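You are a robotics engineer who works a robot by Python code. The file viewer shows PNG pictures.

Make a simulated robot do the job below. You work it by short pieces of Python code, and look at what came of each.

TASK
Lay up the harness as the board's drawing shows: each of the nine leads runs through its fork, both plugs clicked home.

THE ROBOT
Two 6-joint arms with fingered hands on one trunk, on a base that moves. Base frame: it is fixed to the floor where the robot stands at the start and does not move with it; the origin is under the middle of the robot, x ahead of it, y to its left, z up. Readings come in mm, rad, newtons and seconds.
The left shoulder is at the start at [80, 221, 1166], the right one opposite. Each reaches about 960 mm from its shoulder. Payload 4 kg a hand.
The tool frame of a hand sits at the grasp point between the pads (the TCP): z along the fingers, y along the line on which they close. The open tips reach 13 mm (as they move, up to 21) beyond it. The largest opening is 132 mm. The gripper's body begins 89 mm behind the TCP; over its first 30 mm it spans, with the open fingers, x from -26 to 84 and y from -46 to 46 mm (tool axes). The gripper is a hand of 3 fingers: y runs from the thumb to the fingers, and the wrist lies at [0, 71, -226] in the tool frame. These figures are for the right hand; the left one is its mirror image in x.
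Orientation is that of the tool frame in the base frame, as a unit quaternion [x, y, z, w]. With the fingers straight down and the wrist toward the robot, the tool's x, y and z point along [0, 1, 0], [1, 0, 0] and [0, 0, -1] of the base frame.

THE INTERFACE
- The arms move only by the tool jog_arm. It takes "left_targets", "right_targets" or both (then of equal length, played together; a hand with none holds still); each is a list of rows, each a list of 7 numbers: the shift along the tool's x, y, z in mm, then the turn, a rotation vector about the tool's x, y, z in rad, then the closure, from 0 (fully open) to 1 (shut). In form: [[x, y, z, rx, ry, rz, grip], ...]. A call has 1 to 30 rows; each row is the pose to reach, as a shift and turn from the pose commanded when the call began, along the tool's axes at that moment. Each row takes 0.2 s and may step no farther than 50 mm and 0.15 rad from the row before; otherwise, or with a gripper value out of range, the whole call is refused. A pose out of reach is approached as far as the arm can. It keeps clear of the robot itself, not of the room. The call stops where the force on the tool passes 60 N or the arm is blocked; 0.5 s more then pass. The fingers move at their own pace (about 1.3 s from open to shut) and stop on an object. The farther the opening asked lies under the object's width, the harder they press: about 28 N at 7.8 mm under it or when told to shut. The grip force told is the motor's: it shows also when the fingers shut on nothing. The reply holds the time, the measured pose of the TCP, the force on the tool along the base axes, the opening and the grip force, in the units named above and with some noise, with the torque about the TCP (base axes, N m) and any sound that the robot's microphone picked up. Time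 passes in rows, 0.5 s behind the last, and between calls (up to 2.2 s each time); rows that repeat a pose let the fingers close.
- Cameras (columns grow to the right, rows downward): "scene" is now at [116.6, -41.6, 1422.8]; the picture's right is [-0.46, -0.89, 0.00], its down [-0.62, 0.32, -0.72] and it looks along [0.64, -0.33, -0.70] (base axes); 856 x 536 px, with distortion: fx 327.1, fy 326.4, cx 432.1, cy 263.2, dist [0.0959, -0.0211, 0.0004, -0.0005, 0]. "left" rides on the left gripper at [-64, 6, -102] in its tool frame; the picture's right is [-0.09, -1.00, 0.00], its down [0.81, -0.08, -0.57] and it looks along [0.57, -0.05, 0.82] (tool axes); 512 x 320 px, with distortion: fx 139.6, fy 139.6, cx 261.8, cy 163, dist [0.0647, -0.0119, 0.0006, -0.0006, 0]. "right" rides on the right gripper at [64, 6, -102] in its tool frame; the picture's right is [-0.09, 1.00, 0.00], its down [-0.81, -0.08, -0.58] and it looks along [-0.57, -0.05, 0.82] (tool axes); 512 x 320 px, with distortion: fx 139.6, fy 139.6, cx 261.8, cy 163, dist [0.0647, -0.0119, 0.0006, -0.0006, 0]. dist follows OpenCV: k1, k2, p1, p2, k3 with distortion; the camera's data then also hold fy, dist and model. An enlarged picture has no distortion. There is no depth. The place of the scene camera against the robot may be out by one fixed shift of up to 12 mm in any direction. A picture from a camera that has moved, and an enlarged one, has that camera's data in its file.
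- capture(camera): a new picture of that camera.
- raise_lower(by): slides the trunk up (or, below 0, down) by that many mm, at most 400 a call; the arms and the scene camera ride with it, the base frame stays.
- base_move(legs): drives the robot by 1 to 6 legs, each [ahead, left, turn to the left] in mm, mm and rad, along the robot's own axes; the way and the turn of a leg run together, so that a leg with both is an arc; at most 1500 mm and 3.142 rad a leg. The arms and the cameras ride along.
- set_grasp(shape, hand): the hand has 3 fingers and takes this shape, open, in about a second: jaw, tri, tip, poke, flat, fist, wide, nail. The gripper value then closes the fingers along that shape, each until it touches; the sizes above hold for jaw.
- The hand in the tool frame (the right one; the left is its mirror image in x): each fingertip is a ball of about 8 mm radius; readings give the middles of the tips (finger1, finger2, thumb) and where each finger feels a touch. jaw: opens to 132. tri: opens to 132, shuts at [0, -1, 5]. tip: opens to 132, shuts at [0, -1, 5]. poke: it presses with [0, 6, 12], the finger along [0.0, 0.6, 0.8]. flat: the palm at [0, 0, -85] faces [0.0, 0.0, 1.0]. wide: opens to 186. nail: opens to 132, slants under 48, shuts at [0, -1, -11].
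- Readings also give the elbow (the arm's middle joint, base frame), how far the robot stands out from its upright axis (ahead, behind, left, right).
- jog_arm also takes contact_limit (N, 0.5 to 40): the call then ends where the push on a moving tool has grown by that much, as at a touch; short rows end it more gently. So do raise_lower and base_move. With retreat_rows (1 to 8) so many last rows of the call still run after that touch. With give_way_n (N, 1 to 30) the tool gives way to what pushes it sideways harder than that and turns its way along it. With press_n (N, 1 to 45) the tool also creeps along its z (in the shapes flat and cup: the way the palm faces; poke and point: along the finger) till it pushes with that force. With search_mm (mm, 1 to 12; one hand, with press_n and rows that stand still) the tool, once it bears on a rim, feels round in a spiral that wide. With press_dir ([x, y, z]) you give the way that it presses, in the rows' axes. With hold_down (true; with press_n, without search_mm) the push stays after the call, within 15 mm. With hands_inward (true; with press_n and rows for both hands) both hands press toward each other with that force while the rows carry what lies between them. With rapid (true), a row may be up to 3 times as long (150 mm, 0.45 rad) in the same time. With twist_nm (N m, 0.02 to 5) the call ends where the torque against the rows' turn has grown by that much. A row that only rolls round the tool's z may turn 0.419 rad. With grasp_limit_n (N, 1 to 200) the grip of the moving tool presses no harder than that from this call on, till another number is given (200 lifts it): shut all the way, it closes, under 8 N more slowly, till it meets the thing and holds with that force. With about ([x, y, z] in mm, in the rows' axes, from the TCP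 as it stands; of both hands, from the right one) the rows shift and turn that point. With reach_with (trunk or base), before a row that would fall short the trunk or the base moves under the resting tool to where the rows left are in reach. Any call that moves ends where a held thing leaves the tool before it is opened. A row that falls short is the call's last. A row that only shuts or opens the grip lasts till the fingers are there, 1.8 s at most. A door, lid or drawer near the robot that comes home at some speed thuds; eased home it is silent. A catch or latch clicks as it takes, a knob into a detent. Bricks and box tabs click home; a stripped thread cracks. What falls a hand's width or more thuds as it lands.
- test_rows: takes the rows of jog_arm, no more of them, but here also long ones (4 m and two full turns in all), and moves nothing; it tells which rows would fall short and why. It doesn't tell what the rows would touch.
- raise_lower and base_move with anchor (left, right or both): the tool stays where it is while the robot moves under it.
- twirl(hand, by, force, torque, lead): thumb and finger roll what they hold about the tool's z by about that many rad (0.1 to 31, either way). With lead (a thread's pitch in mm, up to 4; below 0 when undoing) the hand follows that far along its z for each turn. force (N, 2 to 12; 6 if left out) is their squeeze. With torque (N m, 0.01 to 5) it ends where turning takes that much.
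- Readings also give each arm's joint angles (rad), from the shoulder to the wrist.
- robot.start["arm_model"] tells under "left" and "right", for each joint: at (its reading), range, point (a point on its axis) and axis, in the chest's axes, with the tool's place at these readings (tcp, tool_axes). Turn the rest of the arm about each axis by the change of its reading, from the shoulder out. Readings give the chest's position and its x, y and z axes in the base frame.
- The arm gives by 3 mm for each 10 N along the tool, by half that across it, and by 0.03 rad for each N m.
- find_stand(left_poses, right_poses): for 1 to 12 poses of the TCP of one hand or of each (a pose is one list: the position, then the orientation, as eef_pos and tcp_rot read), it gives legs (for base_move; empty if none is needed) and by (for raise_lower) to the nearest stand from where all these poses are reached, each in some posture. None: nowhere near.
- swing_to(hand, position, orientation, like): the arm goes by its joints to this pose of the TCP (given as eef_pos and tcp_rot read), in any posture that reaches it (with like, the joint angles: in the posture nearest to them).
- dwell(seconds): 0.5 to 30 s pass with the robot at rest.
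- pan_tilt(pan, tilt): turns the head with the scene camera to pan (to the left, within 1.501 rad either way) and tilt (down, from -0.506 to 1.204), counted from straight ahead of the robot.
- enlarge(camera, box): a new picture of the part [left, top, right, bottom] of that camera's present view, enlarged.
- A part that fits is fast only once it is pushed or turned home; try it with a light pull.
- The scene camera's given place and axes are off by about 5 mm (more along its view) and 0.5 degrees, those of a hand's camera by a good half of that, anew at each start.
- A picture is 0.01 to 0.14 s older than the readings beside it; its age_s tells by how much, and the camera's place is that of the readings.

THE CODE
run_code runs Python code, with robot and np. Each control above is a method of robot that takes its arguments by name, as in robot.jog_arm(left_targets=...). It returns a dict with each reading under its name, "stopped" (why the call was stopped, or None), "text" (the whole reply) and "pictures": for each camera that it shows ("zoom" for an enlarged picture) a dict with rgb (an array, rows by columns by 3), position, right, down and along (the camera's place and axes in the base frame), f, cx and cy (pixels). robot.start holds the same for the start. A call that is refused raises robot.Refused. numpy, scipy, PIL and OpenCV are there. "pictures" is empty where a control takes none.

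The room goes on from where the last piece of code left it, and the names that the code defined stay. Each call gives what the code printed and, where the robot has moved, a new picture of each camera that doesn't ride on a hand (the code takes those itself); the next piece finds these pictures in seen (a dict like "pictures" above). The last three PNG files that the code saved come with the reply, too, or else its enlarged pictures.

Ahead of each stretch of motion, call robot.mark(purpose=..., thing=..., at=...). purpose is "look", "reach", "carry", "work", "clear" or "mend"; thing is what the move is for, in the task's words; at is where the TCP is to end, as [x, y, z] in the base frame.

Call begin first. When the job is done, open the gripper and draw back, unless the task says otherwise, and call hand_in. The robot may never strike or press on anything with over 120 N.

Request:
begin()

```text
The code runs in /workdir/runs/start0.
t: 0.0
left_eef_pos: [447.9, 597.4, 636.2]
left_tcp_rot: [0.684, 0.686, 0.248, -0.004]
left_contact_force: [0.1, -0.2, 0.5]
left_ft_torque: [-0.01, -0.02, -0.02]
left_grip_width: 132.0
left_grasp_force: 0.1
left_shape: jaw
left_fingertips: [[-11.9, 74.4, 5.6], [12.1, 74.8, 4.4], [0.6, -75.3, 4.4]]
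left_joint angles: [0.691, 0.227, 0.0, 1.599, -0.496, -1.871, -0.705]
left_elbow: [173.1, 299.0, 810.0]
right_eef_pos: [247.1, -232.8, 1222.9]
right_tcp_rot: [0.707, 0.707, 0.0, 0.0]
right_contact_force: [-0.3, 0.3, -0.1]
right_ft_torque: [-0.02, 0.01, -0.01]
right_grip_width: 131.9
right_grasp_force: 0.1
right_shape: jaw
right_fingertips: [[12.3, 73.6, 6.2], [-11.7, 74.4, 4.7], [0.2, -75.4, 4.1]]
right_joint angles: [0.058, 1.389, 0.0, 2.285, 0.038, 1.913, -0.031]
right_elbow: [454.4, -242.8, 1134.1]
trunk travel left (down, up): [-419.0, 421.0]
robot x, y, heading: [-2.1, -0.5, -0.001]
stands out: [530.0, 290.0, 617.0, 296.0]
chest position: [2.1, 0.2, 1165.1]
chest axes: [[1.0, 0.0, -0.0025], [0.0, 1.0, -0.0006], [0.0025, 0.0006, 1.0]]
head pan, tilt: [-0.473, 0.768]
at 0 s; pictures: scene
```

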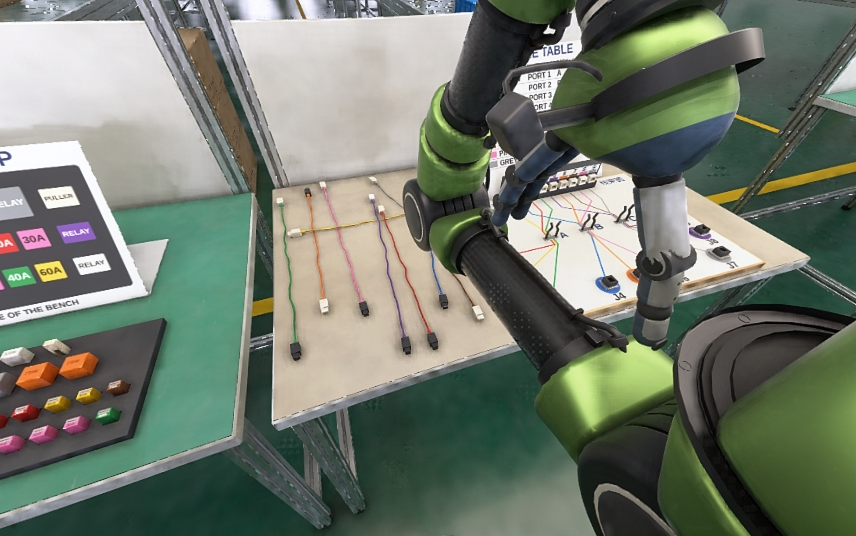

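```python
import json
s=robot.start
for k,v in s.items():
    if k not in('pictures','text'): print(k, v)
p=s['pictures']['scene']
print({k:v for k,v in p.items() if k!='rgb'})
from PIL import Image
r=robot.enlarge(camera='scene',box=[260,160,520,380]); Image.fromarray(r['pictures']['zoom']['rgb']).save('a.png')
print(r['text'])
r=robot.enlarge(camera='scene',box=[480,140,780,330]); Image.fromarray(r['pictures']['zoom']['rgb']).save('b.png')
r=robot.capture(camera='right'); Image.fromarray(r['pictures']['right']['rgb']).save('c.png')
print({k:v for k,v in r['pictures']['right'].items() if k!='rgb'})
```

```text
stopped None
t 0.0
left_eef_pos [447.9, 597.4, 636.2]
left_tcp_rot [0.684, 0.686, 0.248, -0.004]
left_contact_force [0.1, -0.2, 0.5]
left_ft_torque [-0.01, -0.02, -0.02]
left_grip_width 132.0
left_grasp_force 0.1
left_shape jaw
left_fingertips [[-11.9, 74.4, 5.6], [12.1, 74.8, 4.4], [0.6, -75.3, 4.4]]
left_joint angles [0.691, 0.227, 0.0, 1.599, -0.496, -1.871, -0.705]
left_elbow [173.1, 299.0, 810.0]
right_eef_pos [247.1, -232.8, 1222.9]
right_tcp_rot [0.707, 0.707, 0.0, 0.0]
right_contact_force [-0.3, 0.3, -0.1]
right_ft_torque [-0.02, 0.01, -0.01]
right_grip_width 131.9
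right_grasp_force 0.1
right_shape jaw
right_fingertips [[12.3, 73.6, 6.2], [-11.7, 74.4, 4.7], [0.2, -75.4, 4.1]]
right_joint angles [0.058, 1.389, 0.0, 2.285, 0.038, 1.913, -0.031]
right_elbow [454.4, -242.8, 1134.1]
trunk travel left (down, up) [-419.0, 421.0]
robot x, y, heading [-2.1, -0.5, -0.001]
stands out [530.0, 290.0, 617.0, 296.0]
chest position [2.1, 0.2, 1165.1]
chest axes [[1.0, 0.0, -0.0025], [0.0, 1.0, -0.0006], [0.0025, 0.0006, 1.0]]
head pan, tilt [-0.473, 0.768]
arm_model {'left': {'at': [0.69185, 0.22637, 0.0, 1.5989, -0.4962, -1.87047, -0.70494], 'range': [[-1.8675, 1.8675], [-1.15192, 2.16421], [0.0, 0.0], [0.03491, 2.56563], [-2.86234, 2.86234], [-2.00713, 2.00713], [-3.00197, 3.00197]], 'point': [[76.8, 220.1, 104.1], [77.1, 220.1, 0.5], [96.8, 236.3, -109.1], [171.3, 297.6, -356.2], [260.2, 371.3, -365.1], [433.4, 514.8, -306.1], [409.2, 536.1, -368.2]], 'axis': [[-0.0025, -0.0006, 1.0], [0.638, -0.7701, 0.0011], [0.0, 0.0, 0.0], [0.638, -0.7701, 0.0011], [-0.7447, -0.6173, -0.2538], [0.6544, -0.6005, -0.4595], [0.3451, -0.3034, 0.8882]], 'slides': [False, False, False, False, False, False, False], 'tcp': [443.1, 596.9, -527.6], 'tool_axes': [[-0.0626, 0.9368, 0.3443], [0.9392, -0.0614, 0.3378], [0.3375, 0.3445, -0.876]]}, 'right': {'at': [0.0576, 1.38928, 0.0, 2.28551, 0.03927, 1.91236, -0.03107], 'range': [[-1.8675, 1.8675], [-1.15192, 2.16421], [0.0, 0.0], [0.03491, 2.56563], [-2.86234, 2.86234], [-2.00713, 2.00713], [-3.00197, 3.00197]], 'point': [[76.8, -221.6, 103.8], [77.1, -221.5, 0.2], [187.6, -227.9, -19.8], [452.2, -243.2, -29.2], [429.0, -241.9, 84.2], [310.5, -235.2, 284.2], [265.7, -235.2, 230.4]], 'axis': [[0.0025, 0.0006, -1.0], [-0.0576, -0.9983, -0.0008], [0.0, 0.0, 0.0], [-0.0576, -0.9983, -0.0008], [-0.5096, 0.0287, 0.86], [-0.0239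, -0.9995, 0.0192], [-0.6398, 0.0005, -0.7686]], 'slides': [False, False, False, False, False, False, False], 'tcp': [240.7, -235.1, 58.4], 'tool_axes': [[0.0001, 1.0, 0.0006], [1.0, -0.0001, 0.0039], [0.0039, 0.0006, -1.0]]}}
{'position': array([ 116.6,  -41.6, 1422.8]), 'right': array([-0.4552, -0.8904,  0.0017]), 'down': array([-0.6201,  0.3157, -0.7182]), 'along': array([ 0.6389, -0.328 , -0.6959]), 'f': 327.1, 'cx': 432.1, 'cy': 263.2, 'fy': 326.4, 'dist': array([ 0.0959, -0.0211,  0.0004, -0.0005,  0.    ]), 'model': 'radial', 'age_s': 0.035}
2.46 times; it has an f, cx and cy of its own
{'position': array([ 253.6, -169.6, 1325.8]), 'right': array([ 9.957e-01, -9.230e-02, -9.000e-04]), 'down': array([-0.075 , -0.815 ,  0.5746]), 'along': array([-0.0537, -0.5721, -0.8184]), 'f': 139.6, 'cx': 261.8, 'cy': 163.0, 'fy': 139.6, 'dist': array([ 0.0647, -0.0119,  0.0006, -0.0006,  0.    ]), 'model': 'radial', 'age_s': 0.03}
at 0 s; pictures: a.png, b.png, c.png
```

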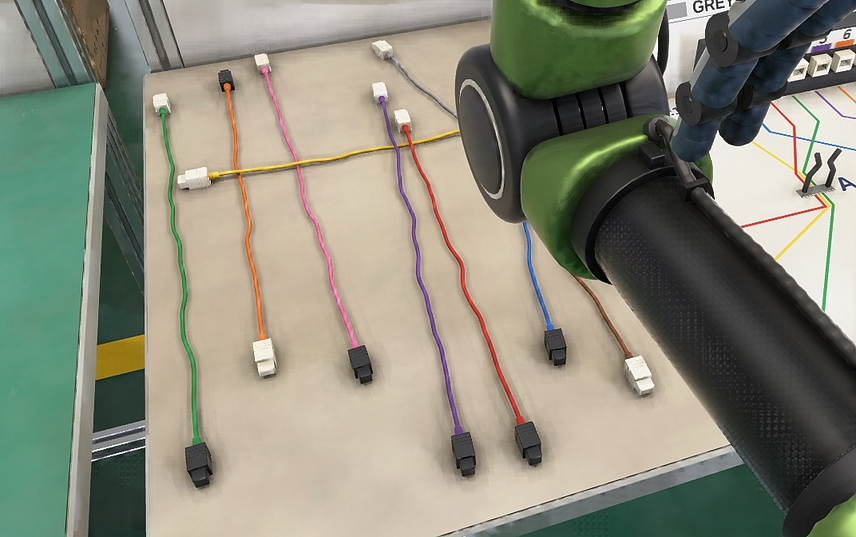

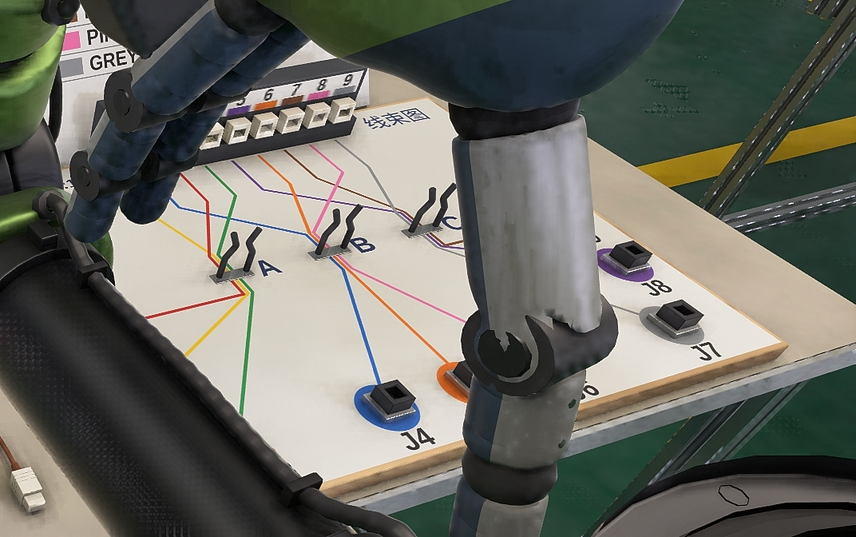

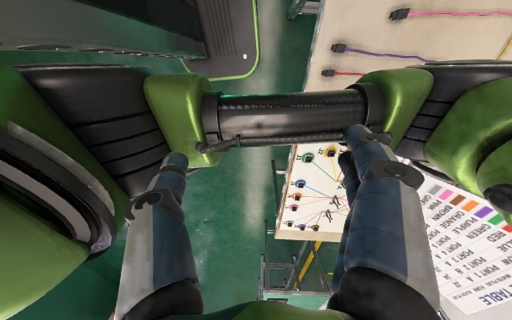

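```python
import cv2
from scipy.spatial.transform import Rotation as Rot
from PIL import Image, ImageDraw
np.set_printoptions(precision=2,suppress=True,linewidth=160)
def ray(p,u,v):
    f=p['f'];fy=p.get('fy',f)
    if p.get('dist') is not None and np.any(p['dist']):
        K=np.array([[f,0,p['cx']],[0,fy,p['cy']],[0,0,1.]])
        x,y=cv2.undistortPointsIter(np.array([[[u,v]]],float),K,np.array(p['dist'],float),None,None,(3,100,1e-9))[0,0]
    else: x,y=(u-p['cx'])/f,(v-p['cy'])/fy
    d=x*np.array(p['right'])+y*np.array(p['down'])+np.array(p['along'])
    return np.array(p['position'],float),d/np.linalg.norm(d)
def onz(p,u,v,z):
    o,d=ray(p,u,v); return o+d*(z-o[2])/d[2]
def proj(p,P):
    P=np.atleast_2d(np.array(P,float))-np.array(p['position'])
    X=np.stack([P@p['right'],P@p['down'],P@p['along']],1)
    f=p['f'];fy=p.get('fy',f)
    K=np.array([[f,0,p['cx']],[0,fy,p['cy']],[0,0,1.]])
    d=np.array(p['dist'],float) if p.get('dist') is not None else np.zeros(5)
    o=cv2.projectPoints(X,np.zeros(3),np.zeros(3),K,d)[0][:,0]
    return o if len(o)>1 else o[0]
def tri(*obs):
    A=np.zeros((3,3));b=np.zeros(3);R=[]
    for p,u,v in obs:
        o,d=ray(p,u,v);M=np.eye(3)-np.outer(d,d);A+=M;b+=M@o;R.append((o,M))
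    X=np.linalg.solve(A,b)
    return X,[round(float(np.linalg.norm(M@(X-o))),1) for o,M in R]
def save(p,n,scale=1):
    im=Image.fromarray(p['rgb'])
    if scale!=1: im=im.resize((int(im.width*scale),int(im.height*scale)),Image.LANCZOS)
    im.save(n)
def zoom(cam,box,n=None):
    p=robot.enlarge(camera=cam,box=[int(b) for b in box])['pictures']['zoom']
    if n: save(p,n)
    return p
def cap(cam,n=None,scale=1):
    p=robot.capture(camera=cam)['pictures'][cam]
    if n: save(p,n,scale)
    return p
S0=s['pictures']['scene']; R0=cap('right')
print(tri((S0,364.5,309),(R0,399,14)),tri((S0,406,346),(R0,339,48)),tri((S0,433,341),(R0,328,73)))
Z=zoom('right',[256,130,400,250],'a.png')
Z2=zoom('right',[380,130,512,320],'b.png')
print({k:v for k,v in Z.items() if k!='rgb'})
```

```text
(array([ 575.74, -115.57,  851.22]), [3.8, 3.8]) (array([ 457.5, -160.4,  843. ]), [2.2, 2.2]) (array([ 435.  , -210.09,  856.95]), [2.5, 2.5])
{'position': array([ 253.6, -169.6, 1325.8]), 'right': array([ 1.  , -0.09, -0.  ]), 'down': array([-0.07, -0.81,  0.57]), 'along': array([-0.05, -0.57, -0.82]), 'f': 378.9, 'cx': 84.8, 'cy': 89.2, 'age_s': 0.03}
at 0 s; pictures: a.png, b.png
```

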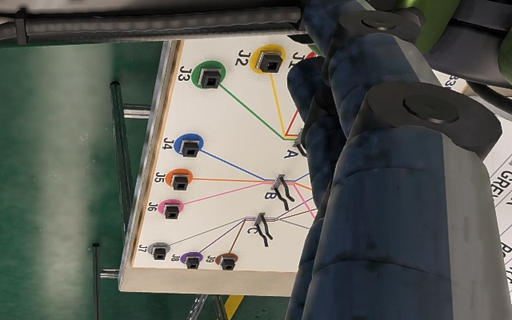

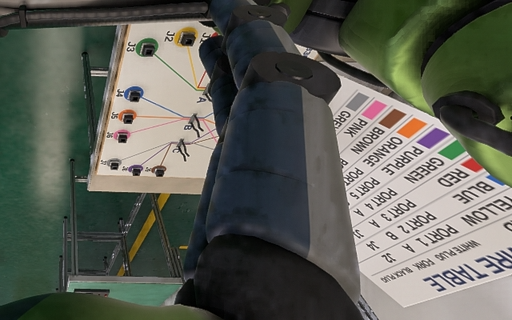

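```python
for n,(u,v) in dict(FL=(272,421),BL=(273,189),FR=(809,258),front=(520,346),greenFR=(243,433),greenBR=(251,193),
  gw=(280,201),gb=(296,351),yw=(294,233),ob=(308,192),ow=(324,306),pw=(323,185),pb=(364,309),grw=(373,180),vw=(372,198),vb=(406,346),rw=(381,209),rb=(433,341),bb=(443,301),brw=(478,313),
  J4=(608,283),J7=(721,253),J8=(702,231),A=(551,238),B=(590,230),C=(624,220),p9=(592,177),p5=(554,186),boardFR=(763,265)).items():
    print(n,onz(S0,u,v,845))
```

```text
FL [433.18  91.92 845.  ]
BL [1183.75  -15.42  845.  ]
FR [  254.24 -1126.31   845.  ]
front [ 355.99 -361.94  845.  ]
greenFR [435.92 133.91 845.  ]
greenBR [1187.25   47.74  845.  ]
gw [1103.93  -23.08  845.  ]
gb [547.89  35.05 845.  ]
yw [926.07 -29.86 845.  ]
ob [1119.59 -109.46  845.  ]
ow [634.19 -38.95 845.  ]
pw [1141.62 -162.3   845.  ]
pb [ 585.73 -113.99  845.  ]
grw [1101.13 -320.4   845.  ]
vw [ 998.36 -279.72  845.  ]
vb [ 458.38 -158.84  845.  ]
rw [ 929.2  -283.51  845.  ]
rb [ 443.92 -212.13  845.  ]
bb [ 526.12 -279.82  845.  ]
brw [ 461.97 -332.01  845.  ]
J4 [ 401.25 -650.21  845.  ]
J7 [ 354.01 -970.87  845.  ]
J8 [  429.67 -1015.79   845.  ]
A [ 588.18 -647.79  845.  ]
B [ 566.47 -765.12  845.  ]
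C [ 557.01 -881.78  845.  ]
p9 [ 775.44 -986.13  845.  ]
p5 [ 790.84 -837.91  845.  ]
boardFR [  286.03 -1010.56   845.  ]
at 0 s; pictures: none, as the robot has not moved
```

```python
L0=cap('left','a.png',1.7)
print({k:v for k,v in L0.items() if k!='rgb'})
print(onz(S0,0,515,845),onz(S0,243,433,845))
zoom('scene',[530,160,640,250],'b.png')
zoom('scene',[385,290,495,360],'c.png')
```

```text
{'position': array([421.3, 501.9, 704.2]), 'right': array([-0.93, -0.03, -0.36]), 'down': array([-0.31,  0.57,  0.76]), 'along': array([ 0.19,  0.82, -0.54]), 'f': 139.6, 'cx': 261.8, 'cy': 163.0, 'fy': 139.6, 'dist': array([ 0.06, -0.01,  0.  , -0.  ,  0.  ]), 'model': 'radial', 'age_s': 0.046}
[478.42 418.   845.  ] [435.92 133.91 845.  ]
at 0 s; pictures: a.png, b.png, c.png
```

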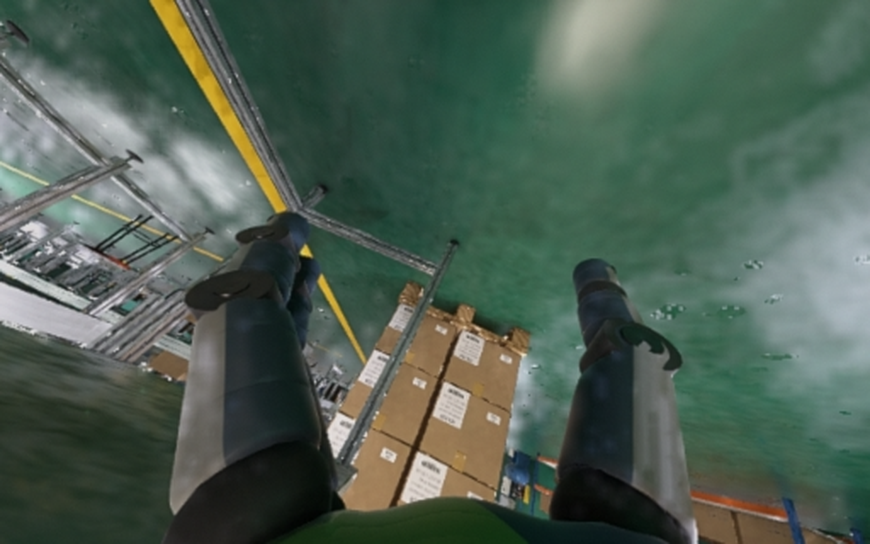

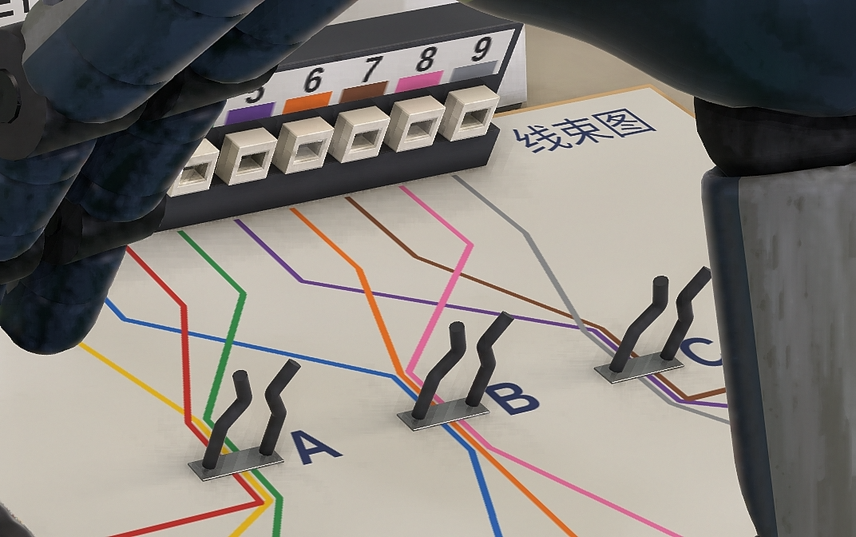

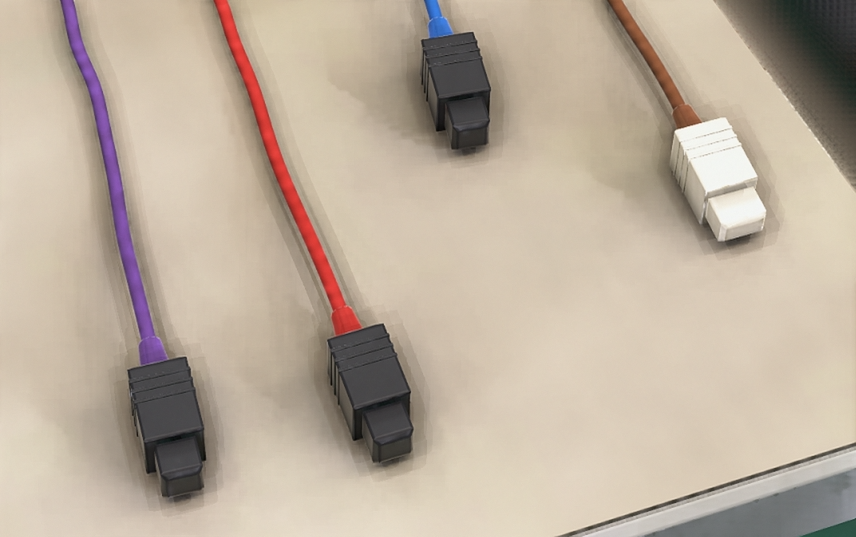

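```python
from scipy.optimize import least_squares
AM=s['arm_model']
def rotm(a,t):
    x,y,z=a;c=np.cos(t);sn=np.sin(t);C=1-c
    return np.array([[c+x*x*C,x*y*C-z*sn,x*z*C+y*sn],[y*x*C+z*sn,c+y*y*C,y*z*C-x*sn],[z*x*C-y*sn,z*y*C+x*sn,c+z*z*C]])
for h in AM:
    m=AM[h]; m['ax']=[np.array(a)/max(np.linalg.norm(a),1e-9) for a in m['axis']]; m['pt']=np.array(m['point'])
    U,_,Vt=np.linalg.svd(np.array(m['tool_axes']).T); m['R0']=U@Vt
def fk(h,q,full=False):
    m=AM[h];R=np.eye(3);t=np.zeros(3);pts=[];axs=[]
    for i in range(7):
        pts.append(R@m['pt'][i]+t);axs.append(R@m['ax'][i])
        if i==2: continue
        Ri=rotm(m['ax'][i],q[i]-m['at'][i]);p=m['pt'][i]
        t=R@(p-Ri@p)+t;R=R@Ri
    P=R@np.array(m['tcp'])+t;RR=R@m['R0']
    return (P,RR,np.array(pts),np.array(axs)) if full else (P,RR)
IDX=[0,1,3,4,5,6]
def ik(h,P,R,q0,it=60,margin=0.03):
    m=AM[h];rg=np.array(m['range']);q=np.array(q0,float)
    for k in range(it):
        p,r,pts,axs=fk(h,q,True)
        e=np.r_[(P-p)/300,Rot.from_matrix(R@r.T).as_rotvec()]
        if np.linalg.norm(e)<1e-4: break
        J=np.array([np.r_[np.cross(axs[i],p-pts[i])/300,axs[i]] for i in IDX]).T
        dq=J.T@np.linalg.solve(J@J.T+1e-3*np.eye(6),e)
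        n=np.abs(dq).max()
        if n>0.4:dq*=0.4/n
        q[IDX]=np.clip(q[IDX]+dq,rg[IDX,0]+margin,rg[IDX,1]-margin)
    return q,np.linalg.norm(e)
def iks(h,P,R):
    out=[]
    for q5 in(-2.2,-0.8,0.8,2.2):
      for q6 in (-1.2,1.2):
        for q7 in(-2,0,2):
            q,e=ik(h,P,R,[0,0.5,0,1.4,q5,q6,q7])
            if e<2e-3 and not any(np.abs(q-o).max()<0.05 for o in out): out.append(q)
    return out
def Rdown(yaw,tilt=0):
    # yaw: heading of tool y in the horizontal plane; fingers down
    y=np.array([np.cos(yaw),np.sin(yaw),0]);z=np.array([0,0,-1.]);x=np.cross(y,z)
    return np.stack([x,y,z],1)
for h in('left','right'):
    print(h,fk(h,[0,0,0,0.035,0,0,0],True))
for h in('right',):
  for P in([450,-200,-310],[700,-200,-310],[450,100,-310]):
    for yaw in (0,np.pi/2,np.pi,-np.pi/2):
        print(h,P,round(yaw,2),[np.round(q,2).tolist() for q in iks(h,np.array(P),Rdown(yaw))])
```

```text
left (array([ 189.79,  220.68, -932.36]), array([[-0.  ,  0.74,  0.67],
       [ 1.  , -0.  ,  0.  ],
       [ 0.  ,  0.67, -0.74]]), array([[  76.8 ,  220.1 ,  104.1 ],
       [  77.05,  220.09,    0.5 ],
       [  77.33,  220.19, -112.03],
       [ 115.93,  220.3 , -374.47],
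       [  82.13,  220.42, -485.25],
       [  90.82,  220.51, -717.62],
       [  93.45,  220.64, -787.54]]), array([[-0.  , -0.  ,  1.  ],
       [ 0.  , -1.  , -0.  ],
       [ 0.  ,  0.  ,  0.  ],
       [ 0.  , -1.  , -0.  ],
       [-0.04, -0.  ,  1.  ],
       [ 0.  , -1.  , -0.  ],
       [-0.04, -0.  ,  1.  ]]))
right (array([ 189.86, -220.95, -932.43]), array([[ 0.  ,  0.74,  0.67],
       [ 1.  , -0.  ,  0.  ],
       [ 0.  ,  0.67, -0.74]]), array([[  76.8 , -221.6 ,  103.8 ],
       [  77.1 , -221.5 ,    0.2 ],
       [  77.41, -221.46, -112.28],
       [ 116.02, -221.33, -374.66],
       [  82.25, -221.21, -485.38],
       [  90.95, -221.03, -717.78],
       [  93.56, -221.02, -787.75]]), array([[ 0.  ,  0.  , -1.  ],
       [-0.  , -1.  , -0.  ],
       [ 0.  ,  0.  ,  0.  ],
       [-0.  , -1.  , -0.  ],
       [ 0.04,  0.  , -1.  ],
       [ 0.  , -1.  , -0.  ],
       [ 0.04,  0.  , -1.  ]]))
right [450, -200, -310] 0 []
right [450, -200, -310] 1.57 []
right [450, -200, -310] 3.14 []
right [450, -200, -310] -1.57 []
right [700, -200, -310] 0 []
right [700, -200, -310] 1.57 []
right [700, -200, -310] 3.14 []
right [700, -200, -310] -1.57 []
right [450, 100, -310] 0 []
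right [450, 100, -310] 1.57 []
right [450, 100, -310] 3.14 [[-0.82, 0.44, 0.0, 2.01, -0.51, -1.88, -2.63], [-0.82, 0.44, 0.0, 2.01, 2.63, 1.88, 0.51]]
right [450, 100, -310] -1.57 [[-0.59, 0.45, 0.0, 1.98, 0.61, -1.93, 2.53], [-0.59, 0.45, 0.0, 1.98, -2.54, 1.93, -0.61]]
at 0 s; pictures: none, as the robot has not moved
```

```python
def Rg(head,lean,sgn):
    # plug nose heading 'head'; hand leans so z has a part along the nose; y = sgn*left of the nose
    n=np.array([np.cos(head),np.sin(head),0]);l=np.array([-n[1],n[0],0])
    z=np.sin(lean)*n+np.cos(lean)*np.array([0,0,-1.]);y=sgn*l
    return np.stack([np.cross(y,z),y,z],1)
import time
t0=time.time()
for sgn in(-1,1):
  for lean in(-0.6,-0.3,0,0.3,0.6,0.9):
    for dz in(-310,-450,-600,-720):
        ok=[]
        for x in range(200,1001,50):
            R=Rg(0,lean,sgn);P=np.array([x,-221,dz])
            good=False
            for q0 in([0,.6,0,1.3,1.,-1.3,0],[0,.6,0,1.3,-1.,-1.3,0],[0,.6,0,1.3,1.,-1.3,2],[0,.6,0,1.3,-1.,-1.3,-2]):
                q,e=ik('right',P,R,q0,it=25)
                if e<3e-3: good=True;break
            if good: ok.append(x)
        print(sgn,lean,dz,(ok[0],ok[-1],len(ok)) if ok else None)
print(time.time()-t0)
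for z in(150,250,350): print(z,onz(R0,258,60,z),onz(R0,230,80,z),onz(R0,256,5,z))
```

```text
-1 -0.6 -310 None
-1 -0.6 -450 None
-1 -0.6 -600 (500, 500, 1)
-1 -0.6 -720 (200, 400, 5)
-1 -0.3 -310 None
-1 -0.3 -450 (650, 650, 1)
-1 -0.3 -600 (400, 600, 5)
-1 -0.3 -720 (200, 500, 7)
-1 0 -310 (750, 750, 1)
-1 0 -450 (600, 750, 4)
-1 0 -600 (200, 650, 10)
-1 0 -720 (200, 550, 8)
-1 0.3 -310 (650, 850, 5)
-1 0.3 -450 (300, 800, 11)
-1 0.3 -600 (200, 750, 12)
-1 0.3 -720 (200, 650, 10)
-1 0.6 -310 (500, 900, 9)
-1 0.6 -450 (300, 850, 12)
-1 0.6 -600 (250, 750, 11)
-1 0.6 -720 (200, 650, 10)
-1 0.9 -310 (500, 950, 10)
-1 0.9 -450 (300, 900, 13)
-1 0.9 -600 (300, 800, 11)
-1 0.9 -720 (250, 650, 9)
1 -0.6 -310 None
1 -0.6 -450 None
1 -0.6 -600 (500, 500, 1)
1 -0.6 -720 (200, 400, 5)
1 -0.3 -310 None
1 -0.3 -450 (650, 650, 1)
1 -0.3 -600 (400, 600, 5)
1 -0.3 -720 (200, 500, 7)
1 0 -310 (750, 750, 1)
1 0 -450 (600, 750, 4)
1 0 -600 (200, 650, 10)
1 0 -720 (200, 550, 8)
1 0.3 -310 (650, 850, 5)
1 0.3 -450 (300, 800, 11)
1 0.3 -600 (200, 750, 12)
1 0.3 -720 (200, 650, 10)
1 0.6 -310 (500, 900, 9)
1 0.6 -450 (300, 850, 12)
1 0.6 -600 (250, 750, 11)
1 0.6 -720 (200, 650, 10)
1 0.9 -310 (500, 950, 10)
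1 0.9 -450 (300, 900, 13)
1 0.9 -600 (300, 800, 11)
1 0.9 -720 (250, 650, 9)
35.959471702575684
150 [ 228.8  -155.51  150.  ] [  17.28 -248.83  150.  ] [243.88  80.   150.  ]
250 [ 230.91 -156.71  250.  ] [  37.37 -242.09  250.  ] [244.71  58.77 250.  ]
350 [ 233.02 -157.9   350.  ] [  57.47 -235.35  350.  ] [245.54  37.54 350.  ]
at 0 s; pictures: none, as the robot has not moved
```

```python
for h,sg in(('right',-1),('left',1)):
  for P,lean in(([480,330,-330],0.8),([750,200,-500],0.7),([400,200,-560],0),([400,100,-560],0.9),([450,-50,-560],0)):
    P=np.array(P,float);P[1]*=sg
    print(h,P,lean,[np.round(q,2).tolist() for q in iks(h,P,Rg(0,lean,sg))])
```

```text
right [ 480. -330. -330.] 0.8 [[0.64, -0.04, 0.0, 2.35, -2.05, 1.9, -1.9], [0.64, -0.04, 0.0, 2.35, 1.1, -1.9, 1.24]]
right [ 750. -200. -500.] 0.7 [[0.09, 0.41, 0.0, 1.27, -2.31, 1.2, -2.05], [0.09, 0.41, 0.0, 1.27, 0.83, -1.2, 1.1]]
right [ 400. -200. -560.] 0 [[0.15, -0.14, 0.0, 1.94, 0.72, -1.85, 1.61], [0.15, -0.14, 0.0, 1.94, -2.42, 1.85, -1.53]]
right [ 400. -100. -560.] 0.9 [[-0.34, -0.59, 0.0, 2.02, -2.29, 0.57, -2.11], [-0.34, -0.59, 0.0, 2.02, 0.85, -0.57, 1.03]]
right [ 450.   50. -560.] 0 [[-0.49, 0.11, 0.0, 1.66, 0.61, -1.43, 2.09], [-0.49, 0.11, 0.0, 1.66, -2.53, 1.43, -1.06]]
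left [ 480.  330. -330.] 0.8 [[0.64, -0.04, 0.0, 2.35, -2.04, 1.9, -1.9], [0.64, -0.04, 0.0, 2.35, 1.1, -1.9, 1.24]]
left [ 750.  200. -500.] 0.7 [[0.1, 0.41, 0.0, 1.27, -2.31, 1.2, -2.05], [0.1, 0.41, 0.0, 1.27, 0.83, -1.2, 1.09]]
left [ 400.  200. -560.] 0 [[0.16, -0.14, 0.0, 1.94, 0.72, -1.85, 1.6], [0.16, -0.14, 0.0, 1.94, -2.42, 1.85, -1.54]]
left [ 400.  100. -560.] 0.9 [[-0.33, -0.6, 0.0, 2.02, -2.28, 0.58, -2.12], [-0.33, -0.6, 0.0, 2.02, 0.86, -0.58, 1.02]]
left [ 450.  -50. -560.] 0 [[-0.49, 0.11, 0.0, 1.66, 0.61, -1.43, 2.09], [-0.49, 0.11, 0.0, 1.66, -2.53, 1.43, -1.06]]
at 0 s; pictures: none, as the robot has not moved
```

```python
from scipy.spatial.transform import Slerp
ST={'r':s}
CMD={}
def upd(r):
    ST['r']={**ST['r'],**{k:v for k,v in r.items() if k!='pictures'}}; return r
def pose(h):
    r=ST['r'];return np.array(r[h+'_eef_pos'],float),Rot.from_quat(r[h+'_tcp_rot']).as_matrix()
def chest():
    r=ST['r'];U,_,Vt=np.linalg.svd(np.array(r['chest axes']).T);return np.array(r['chest position'],float),U@Vt
def qq(h): return np.array(ST['r'][h+'_joint angles'],float)
def c2w(P,R):
    c,C=chest();return c+C@P,C@R
def w2c(P,R):
    c,C=chest();return C.T@(P-c),C.T@R
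def rows_of(h,poses,grips,ref=None):
    P0,R0_=ref if ref is not None else pose(h)
    if np.isscalar(grips): grips=[grips]*len(poses)
    return [[*map(float,R0_.T@(P-P0)),*map(float,Rot.from_matrix(R0_.T@R).as_rotvec()),float(g)] for (P,R),g in zip(poses,grips)]
def steps(poses,ref):
    a=[ref]+list(poses)
    return max(np.linalg.norm(a[i+1][0]-a[i][0]) for i in range(len(poses))),max(Rot.from_matrix(a[i][1].T@a[i+1][1]).magnitude() for i in range(len(poses)))
def leg_to(x,y,th):
    x0,y0,t0=ST['r']['robot x, y, heading'];d=np.array([x-x0,y-y0]);c,sn=np.cos(t0),np.sin(t0)
    b=np.array([c*d[0]+sn*d[1],-sn*d[0]+c*d[1]]);w=th-t0
    if abs(w)>1e-4:
        V=np.array([[np.sin(w),-(1-np.cos(w))],[1-np.cos(w),np.sin(w)]])/w;b=np.linalg.solve(V,b)
    return [float(b[0]),float(b[1]),float(w)]
def brief(r,hs=('left','right')):
    print('t',r.get('t'),'stopped',r.get('stopped'),{k:v for k,v in r.items() if 'sound' in k or 'heard' in k})
    for h in hs:
        print(h,*[np.array(r.get(h+k)) for k in('_eef_pos','_contact_force','_grip_width','_grasp_force','_joint angles')])
qL,e=ik('left',np.array([380,400,-440.]),Rg(0,0.7,1),[0.6,0,0,2,1,-1.6,1.2]);print(qL,e)
q0=qq('left')
qm=np.array([0.85,-0.15,0,1.95,0.0,-1.75,-0.1])
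from scipy.interpolate import CubicSpline
cs=CubicSpline([0,0.35,1],[q0,qm,qL])
path=[]
for t in np.linspace(0,1,19)[1:]:
    P,R,pts,_=fk('left',cs(t),True);Pw,Rw=c2w(P,R);path.append((Pw,Rw))
    hp=[Pw+Rw@np.array(a) for a in([0,84,5],[0,-84,5],[-84,0,-102],[0,0,13])]+[c2w(pts[5],R)[0]]
    print(round(t,2),Pw,cs(t),[round(436+(p[1]-134)*0.148-p[0]) for p in hp],[round(p[2]) for p in hp])
print(steps(path,pose('left')))
print(robot.test_rows(left_targets=rows_of('left',path,0))['text'])
```

```text
[ 1.02 -0.18  0.    2.18  1.07 -1.98  0.83] 0.15564341006771124
0.06 [427.45 587.98 625.14] [ 0.72  0.15  0.    1.67 -0.42 -1.84 -0.6 ] [-2, 150, 83, 72, 85] [656, 586, 684, 614, 846]
0.11 [412.07 578.4  617.71] [ 0.75  0.08  0.    1.73 -0.34 -1.81 -0.5 ] [17, 159, 91, 85, 110] [655, 572, 677, 607, 838]
0.17 [398.38 568.19 613.49] [ 0.77  0.02  0.    1.79 -0.27 -1.79 -0.41] [35, 165, 97, 97, 133] [656, 563, 674, 603, 832]
0.22 [386.45 557.65 611.94] [ 0.8  -0.04  0.    1.84 -0.19 -1.77 -0.31] [52, 168, 101, 107, 154] [659, 557, 675, 602, 829]
0.28 [376.36 546.98 612.56] [ 0.82 -0.09  0.    1.89 -0.11 -1.76 -0.22] [68, 169, 104, 115, 172] [663, 554, 680, 603, 828]
0.33 [368.14 536.3  614.95] [ 0.84 -0.14  0.    1.94 -0.02 -1.75 -0.13] [84, 167, 106, 122, 188] [668, 555, 688, 605, 829]
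0.39 [361.84 525.69 618.77] [ 0.86 -0.18  0.    1.98  0.06 -1.75 -0.04] [97, 163, 107, 127, 202] [673, 558, 697, 609, 831]
0.44 [357.5  515.2  623.77] [ 0.88 -0.21  0.    2.02  0.14 -1.75  0.05] [109, 156, 107, 129, 213] [677, 563, 709, 614, 834]
0.5 [355.11 504.85 629.8 ] [ 0.9  -0.23  0.    2.05  0.23 -1.75  0.14] [119, 148, 106, 130, 223] [681, 571, 722, 620, 838]
0.56 [354.64 494.63 636.79] [ 0.92 -0.25  0.    2.08  0.32 -1.76  0.22] [126, 139, 105, 129, 232] [685, 581, 737, 627, 843]
0.61 [356.02 484.56 644.73] [ 0.94 -0.27  0.    2.11  0.41 -1.77  0.3 ] [131, 128, 104, 126, 239] [689, 593, 751, 635, 849]
0.67 [359.11 474.64 653.69] [ 0.95 -0.27  0.    2.13  0.5  -1.79  0.38] [133, 116, 103, 121, 244] [692, 608, 767, 644, 854]
0.72 [363.71 464.89 663.76] [ 0.97 -0.28  0.    2.15  0.59 -1.81  0.46] [133, 105, 101, 115, 248] [696, 624, 783, 654, 860]
0.78 [369.55 455.33 675.05] [ 0.98 -0.27  0.    2.17  0.68 -1.83  0.54] [130, 93, 99, 107, 251] [701, 642, 799, 665, 867]
0.83 [376.28 446.02 687.67] [ 0.99 -0.26  0.    2.18  0.78 -1.86  0.61] [124, 82, 97, 98, 252] [706, 661, 815, 678, 874]
0.89 [383.5  437.01 701.68] [ 1.   -0.24  0.    2.18  0.87 -1.9   0.69] [117, 72, 95, 89, 253] [713, 683, 832, 692, 881]
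0.94 [390.74 428.43 717.11] [ 1.01 -0.21  0.    2.19  0.97 -1.93  0.76] [108, 63, 93, 80, 253] [722, 705, 848, 708, 889]
1.0 [397.52 420.4  733.91] [ 1.02 -0.18  0.    2.18  1.07 -1.98  0.83] [98, 57, 90, 72, 251] [732, 728, 866, 725, 898]
(np.float64(25.08510904084383), 0.12806720287761775)
every row is in reach
left fingertips at the last pose, as now bent (base frame): [[400.0, 495.0, 741.0], [382.0, 494.0, 724.0], [405.0, 346.0, 730.0]]
at 0 s; pictures: scene
```

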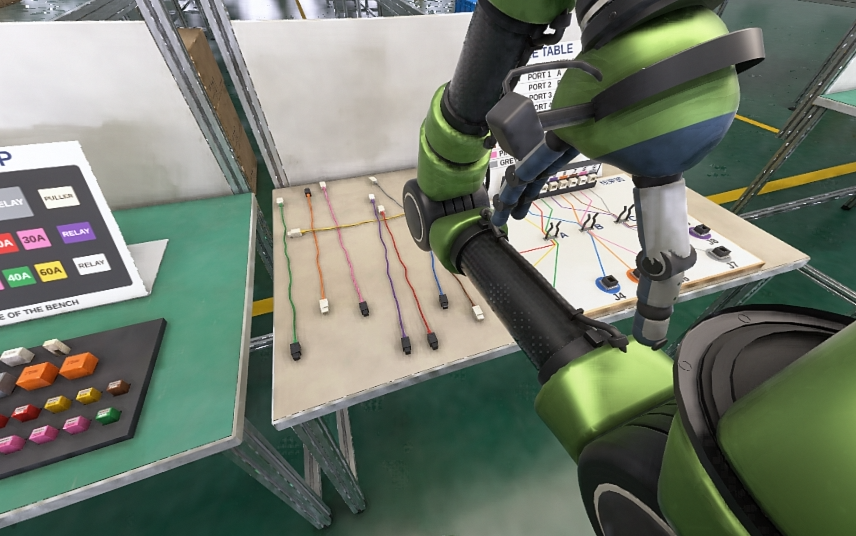

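```python
qL,e=ik('left',np.array([390,330,-450.]),Rg(0,0.9,1),[0.6,0,0,2,1,-1.6,1.2]);print(qL,e)
qR,e=ik('right',np.array([390,-330,-450.]),Rg(0,0.9,-1),[0.6,0,0,2,1,-1.6,1.2]);print(qR,e)
qm=np.array([0.8,-0.18,0,1.95,0.0,-1.7,-0.1])
cs=CubicSpline([0,0.35,1],[q0,qm,qL])
path=[]
for t in np.linspace(0,1,19)[1:]:
    P,R,pts,_=fk('left',cs(t),True);Pw,Rw=c2w(P,R);path.append((Pw,Rw))
    hp=[Pw+Rw@np.array(a) for a in([0,84,5],[0,-84,5],[-84,0,-102],[0,0,13])]+[c2w(pts[5],R)[0]]
    print(round(t,2),Pw,cs(t),[round(436+(p[1]-134)*0.148-p[0]) for p in hp],[round(p[2]) for p in hp])
print(steps(path,pose('left')))
print(robot.test_rows(left_targets=rows_of('left',path,0))['text'])
```

```text
[ 0.93 -0.41  0.    2.23  1.12 -1.84  0.62] 5.665810242170487e-07
[ 0.92 -0.41  0.    2.24  1.11 -1.84  0.62] 5.488579409386877e-07
0.06 [431.33 585.94 624.8 ] [ 0.71  0.15  0.    1.66 -0.42 -1.83 -0.6 ] [-6, 146, 80, 67, 82] [656, 585, 683, 614, 845]
0.11 [418.93 574.   616.61] [ 0.73  0.08  0.    1.73 -0.35 -1.8  -0.5 ] [9, 152, 86, 77, 105] [654, 571, 675, 606, 836]
0.17 [407.38 561.08 611.27] [ 0.75  0.01  0.    1.78 -0.27 -1.77 -0.4 ] [24, 155, 90, 87, 127] [655, 560, 670, 601, 829]
0.22 [396.82 547.42 608.32] [ 0.76 -0.05  0.    1.84 -0.19 -1.74 -0.3 ] [40, 157, 94, 95, 146] [657, 552, 670, 598, 824]
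0.28 [387.42 533.21 607.35] [ 0.78 -0.11  0.    1.89 -0.11 -1.72 -0.21] [54, 157, 96, 102, 164] [659, 548, 673, 598, 821]
0.33 [379.32 518.56 608.01] [ 0.8  -0.17  0.    1.94 -0.03 -1.7  -0.13] [68, 155, 98, 108, 180] [662, 546, 679, 599, 820]
0.39 [372.65 503.56 610.04] [ 0.81 -0.21  0.    1.98  0.06 -1.69 -0.04] [81, 151, 99, 112, 195] [665, 548, 687, 601, 820]
0.44 [367.53 488.26 613.26] [ 0.82 -0.26  0.    2.02  0.15 -1.68  0.04] [92, 145, 100, 115, 207] [668, 552, 698, 604, 822]
0.5 [364.03 472.7  617.56] [ 0.84 -0.29  0.    2.06  0.23 -1.68  0.11] [101, 138, 101, 116, 218] [670, 558, 709, 608, 824]
0.56 [362.19 456.9  622.91] [ 0.85 -0.33  0.    2.09  0.33 -1.68  0.18] [108, 130, 101, 115, 228] [672, 566, 722, 614, 826]
0.61 [361.99 440.9  629.35] [ 0.86 -0.35  0.    2.12  0.42 -1.69  0.25] [113, 120, 101, 113, 236] [674, 577, 736, 620, 830]
0.67 [363.34 424.76 636.97] [ 0.87 -0.38  0.    2.15  0.51 -1.69  0.32] [116, 110, 101, 108, 243] [676, 590, 750, 628, 833]
0.72 [366.1  408.53 645.89] [ 0.88 -0.4   0.    2.17  0.61 -1.71  0.38] [115, 100, 101, 103, 249] [679, 606, 765, 637, 837]
0.78 [370.05 392.3  656.24] [ 0.89 -0.41  0.    2.19  0.71 -1.73  0.43] [113, 89, 101, 96, 253] [682, 623, 780, 647, 840]
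0.83 [374.9  376.19 668.14] [ 0.9  -0.42  0.    2.21  0.81 -1.75  0.48] [108, 80, 101, 88, 257] [687, 642, 795, 659, 844]
0.89 [380.29 360.31 681.7 ] [ 0.91 -0.42  0.    2.22  0.91 -1.78  0.53] [101, 71, 101, 80, 259] [693, 664, 811, 673, 848]
0.94 [385.8  344.83 696.97] [ 0.92 -0.42  0.    2.23  1.01 -1.81  0.58] [92, 63, 101, 72, 260] [701, 687, 827, 688, 851]
1.0 [390.97 329.93 713.93] [ 0.93 -0.41  0.    2.23  1.12 -1.84  0.62] [83, 58, 101, 64, 261] [711, 711, 843, 706, 855]
(np.float64(23.16297749413389), 0.12296836230567225)
left hand would fall short: row 14, 15, 16, 17 (row 14: the arm would meet the robot's body; short by 22.0 mm and 0.105 rad; another posture of the arm reaches the last pose; with reach_with the robot looks for a place from which the rows are in reach)
left fingertips at the last pose, as now bent (base frame): [[400.0, 404.0, 721.0], [385.0, 404.0, 702.0], [391.0, 255.0, 712.0]]
at 0 s; pictures: scene
```

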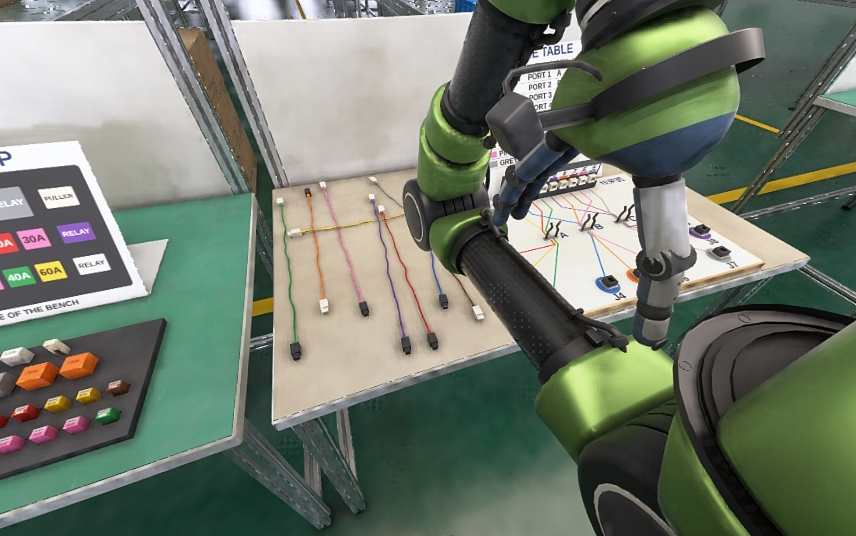

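```python
qL,e=ik('left',np.array([400,260,-500.]),Rg(0,0.7,1),[0.6,0,0,2,1,-1.6,1.2]);print(qL,e)
qm=np.array([0.72,-0.15,0,1.92,-0.05,-1.72,-0.1])
cs=CubicSpline([0,0.35,1],[q0,qm,qL])
path=[]
for t in np.linspace(0,1,19)[1:]:
    P,R,pts,_=fk('left',cs(t),True);Pw,Rw=c2w(P,R);path.append((Pw,Rw))
    hp=[Pw+Rw@np.array(a) for a in([0,84,5],[0,-84,5],[-84,0,-102],[0,0,13])]+[c2w(pts[5],R)[0]]
    print(round(t,2),Pw,cs(t),[round(436+(p[1]-134)*0.148-p[0]) for p in hp],[round(p[2]) for p in hp])
print(steps(path,pose('left')))
print(robot.test_rows(left_targets=rows_of('left',path,0))['text'])
```

```text
[ 0.56 -0.47  0.    2.22  0.94 -1.6   0.85] 5.5917051872164794e-05
0.06 [434.35 584.07 625.76] [ 0.7   0.16  0.    1.66 -0.43 -1.84 -0.6 ] [-10, 143, 77, 64, 77] [656, 587, 685, 615, 847]
0.11 [425.26 570.4  617.75] [ 0.71  0.09  0.    1.71 -0.36 -1.82 -0.51] [1, 146, 80, 71, 96] [654, 573, 676, 607, 838]
0.17 [417.15 555.78 612.03] [ 0.71  0.03  0.    1.77 -0.29 -1.79 -0.41] [12, 147, 82, 76, 112] [653, 563, 672, 602, 831]
0.22 [410.03 540.39 608.27] [ 0.72 -0.03  0.    1.82 -0.22 -1.77 -0.31] [22, 146, 82, 81, 128] [654, 554, 670, 598, 825]
0.28 [403.91 524.34 606.19] [ 0.72 -0.08  0.    1.86 -0.15 -1.75 -0.22] [32, 143, 82, 84, 142] [656, 549, 671, 596, 822]
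0.33 [398.78 507.72 605.5 ] [ 0.72 -0.14  0.    1.91 -0.07 -1.73 -0.13] [41, 139, 81, 87, 154] [658, 546, 675, 596, 820]
0.39 [394.64 490.56 605.98] [ 0.72 -0.18  0.    1.95  0.   -1.71 -0.04] [50, 133, 80, 88, 165] [660, 545, 680, 597, 819]
0.44 [391.49 472.89 607.43] [ 0.71 -0.23  0.    1.99  0.08 -1.69  0.05] [58, 127, 78, 88, 175] [662, 546, 688, 598, 818]
0.5 [389.31 454.67 609.7 ] [ 0.71 -0.27  0.    2.02  0.16 -1.67  0.14] [65, 119, 76, 88, 183] [663, 549, 697, 600, 819]
0.56 [388.07 435.87 612.69] [ 0.7  -0.3   0.    2.06  0.24 -1.66  0.23] [70, 110, 74, 86, 191] [664, 554, 707, 603, 820]
0.61 [387.73 416.45 616.34] [ 0.69 -0.34  0.    2.09  0.32 -1.65  0.31] [74, 100, 72, 83, 197] [664, 561, 717, 607, 822]
0.67 [388.22 396.35 620.64] [ 0.68 -0.37  0.    2.11  0.41 -1.64  0.39] [77, 91, 69, 80, 202] [664, 570, 729, 611, 824]
0.72 [389.44 375.51 625.63] [ 0.66 -0.39  0.    2.14  0.49 -1.63  0.47] [78, 81, 67, 75, 206] [663, 581, 740, 616, 826]
0.78 [391.26 353.91 631.37] [ 0.65 -0.41  0.    2.16  0.58 -1.62  0.55] [78, 71, 65, 70, 208] [662, 594, 752, 622, 828]
0.83 [393.53 331.52 637.95] [ 0.63 -0.43  0.    2.18  0.66 -1.61  0.63] [76, 61, 63, 64, 210] [661, 608, 763, 628, 831]
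0.89 [396.03 308.34 645.49] [ 0.61 -0.45  0.    2.19  0.75 -1.61  0.71] [73, 53, 60, 58, 211] [660, 624, 775, 636, 833]
0.94 [398.56 284.44 654.12] [ 0.58 -0.46  0.    2.21  0.85 -1.6   0.78] [68, 45, 58, 52, 211] [659, 641, 785, 644, 835]
1.0 [400.85 259.89 663.96] [ 0.56 -0.47  0.    2.22  0.94 -1.6   0.85] [63, 38, 55, 45, 209] [660, 660, 796, 654, 837]
(np.float64(26.542098104006396), 0.11094324081781758)
left hand would fall short: row 14, 15, 16, 17, 18 (row 14: the arm would meet the robot's body; short by 10.0 mm and 0.052 rad; the last pose is in reach with the trunk moved by -100.0 mm; with reach_with the robot looks for a place from which the rows are in reach)
left fingertips at the last pose, as now bent (base frame): [[410.0, 334.0, 668.0], [392.0, 334.0, 653.0], [400.0, 185.0, 662.0]]
at 0 s; pictures: scene
```

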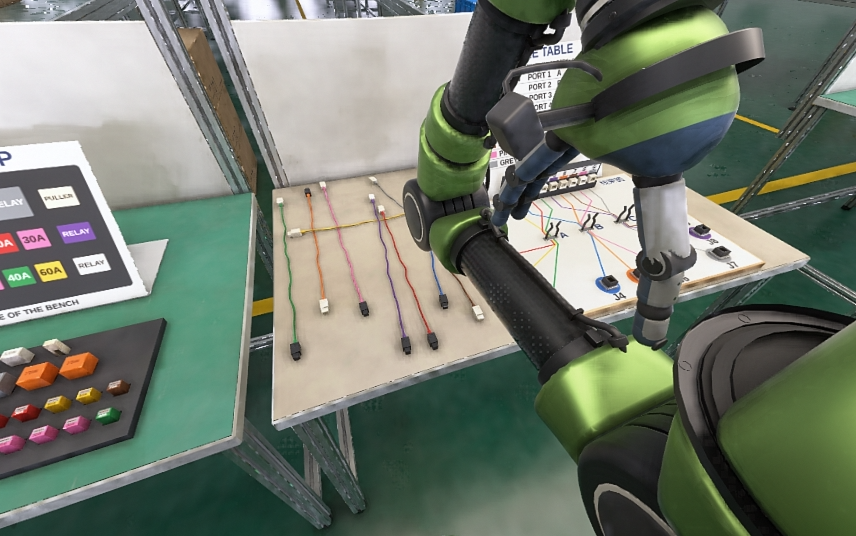

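```python
qL=np.array([0.78,-0.27,0,2.08,0.6,-1.72,0.8])
qm=np.array([0.76,-0.12,0,1.92,-0.08,-1.76,-0.15])
cs=CubicSpline([0,0.4,1],[q0,qm,qL])
path=[]
for t in np.linspace(0,1,14)[1:]:
    P,R,pts,_=fk('left',cs(t),True);Pw,Rw=c2w(P,R);path.append((Pw,Rw))
hp=[Pw+Rw@np.array(a) for a in([0,84,5],[0,-84,5],[-84,0,-102],[0,0,13])]+[c2w(pts[5],R)[0]]
clr=[round(436+(p[1]-134)*0.148-p[0]) for p in hp];print(Pw,clr,steps(path,pose('left')))
rows=rows_of('left',path,0)
tx=robot.test_rows(left_targets=rows)['text'];print(tx)
if tx.startswith('every') and min(clr)>45:
    robot.mark(purpose='reach',thing='the leads (left hand to its ready pose, clear of the bench edge)',at=[float(a) for a in Pw+[0,0,300]])
    r=upd(robot.jog_arm(left_targets=rows));brief(r)
    if not r['stopped']:
        r=upd(robot.raise_lower(by=300));brief(r);print(r['text'])
```

```text
[386.63 421.2  628.56] [113, 67, 58, 87, 201] (np.float64(25.576980419449587), 0.14309394741433784)
every row is in reach
left fingertips at the last pose, as now bent (base frame): [[387.0, 493.0, 652.0], [366.0, 493.0, 641.0], [395.0, 351.0, 604.0]]
t 3.1 stopped None {}
left [382.8 422.  629.7] [0.7 0.  0. ] 132.0 0.1 [ 0.79 -0.28  0.    2.09  0.6  -1.72  0.79]
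right [ 247.  -233.1 1222.5] [-0.1  0.  -0.3] 131.9 0.0 [ 0.06  1.39  0.    2.29  0.04  1.92 -0.03]
t 7.5 stopped None {}
left [382.7 421.4 929.3] [-0.2  0.5  0.4] 132.0 0.1 [ 0.8  -0.28  0.    2.09  0.6  -1.73  0.78]
right [ 246.9 -234.6 1522.2] [-0.1  0.2  0.6] 131.9 0.0 [ 0.06  1.39  0.    2.29  0.04  1.91 -0.03]
t: 7.5
left_eef_pos: [382.7, 421.4, 929.3]
left_tcp_rot: [-0.028, 0.958, 0.161, 0.236]
left_contact_force: [-0.2, 0.5, 0.4]
left_ft_torque: [-0.01, -0.03, -0.02]
left_grip_width: 132.0
left_grasp_force: 0.1
left_shape: jaw
left_fingertips: [[-11.9, 74.4, 5.6], [12.1, 74.8, 4.4], [0.6, -75.3, 4.4]]
left_joint angles: [0.796, -0.284, 0.0, 2.093, 0.6, -1.728, 0.784]
left_elbow: [32.1, 169.4, 1095.3]
right_eef_pos: [246.9, -234.6, 1522.2]
right_tcp_rot: [0.707, 0.707, 0.0, 0.0]
right_contact_force: [-0.1, 0.2, 0.6]
right_ft_torque: [0.02, -0.03, 0.0]
right_grip_width: 131.9
right_grasp_force: 0.0
right_shape: jaw
right_fingertips: [[12.3, 73.6, 6.2], [-11.7, 74.4, 4.7], [0.2, -75.4, 4.1]]
right_joint angles: [0.058, 1.388, 0.0, 2.285, 0.04, 1.913, -0.031]
right_elbow: [455.7, -242.2, 1434.1]
trunk travel left (down, up): [-719.0, 121.0]
robot x, y, heading: [-2.1, -0.5, -0.001]
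stands out: [530.0, 290.0, 504.0, 296.0]
chest position: [2.8, -0.3, 1465.4]
chest axes: [[1.0, 0.0, -0.0019], [0.0, 1.0, 0.0], [0.0019, 0.0, 1.0]]
head pan, tilt: [-0.473, 0.768]
at 7 s; pictures: scene
```

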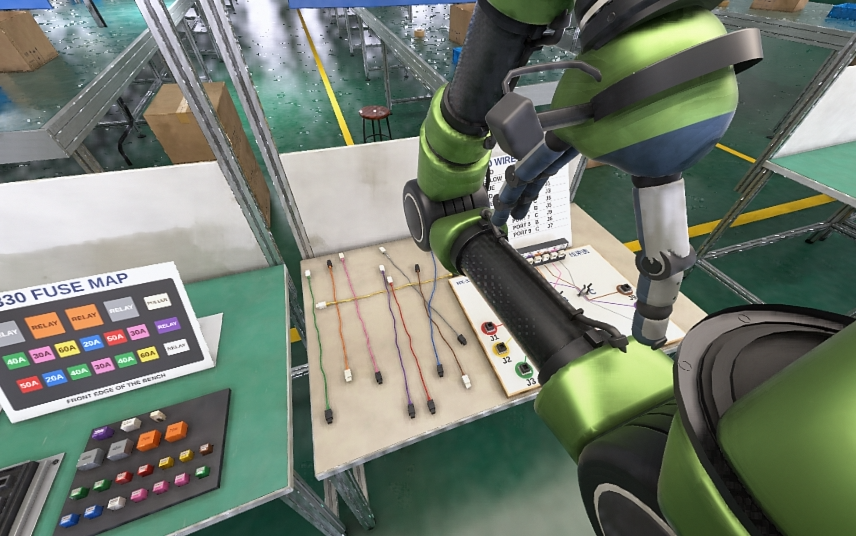

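```python
S1=seen['scene']
Z1=zoom('scene',[295,235,495,435],'a.png')
print(tri((S0,296,351),(S1,329,416)),tri((S0,280,201),(S1,308,272)),tri((S0,478,313),(S1,466,381)),tri((S0,272,421),(S1,315,474)))
Pc=np.array([500,-380,-420.]);Rc=Rg(0,0.8,-1)
qR,e=ik('right',Pc,Rc,[0.6,0,0,2,1,-1.6,1.2]);print(qR,e)
Pw,Rw=c2w(Pc,Rc)
robot.mark(purpose='reach',thing='the leads (right hand to its ready pose)',at=[float(a) for a in Pw])
try:
    r=upd(robot.swing_to(hand='right',position=Pw.tolist(),orientation=Rot.from_matrix(Rw).as_quat().tolist(),like=qR.tolist()));brief(r)
except robot.Refused as ex: print('refused',ex)
```

```text
(array([531.62,  32.22, 866.79]), [0.1, 0.1]) (array([1062.47,  -24.75,  869.28]), [0.9, 0.9]) (array([ 448.2 , -317.96,  870.15]), [1.9, 1.9]) (array([432.4 ,  91.03, 846.8 ]), [0.5, 0.5])
[ 0.72 -0.04  0.    2.06  1.06 -1.82  0.93] 4.931501844234136e-07
t 14.9 stopped None {}
left [383.6 420.9 929.7] [-0.7 -0.3  0.2] 132.0 0.0 [ 0.79 -0.28  0.    2.09  0.6  -1.73  0.79]
right [ 501.7 -379.6 1044.1] [ 0.  -0.3  0.5] 131.9 0.0 [ 0.72 -0.04  0.    2.06  1.06 -1.82  0.94]
at 15 s; pictures: scene, a.png
```

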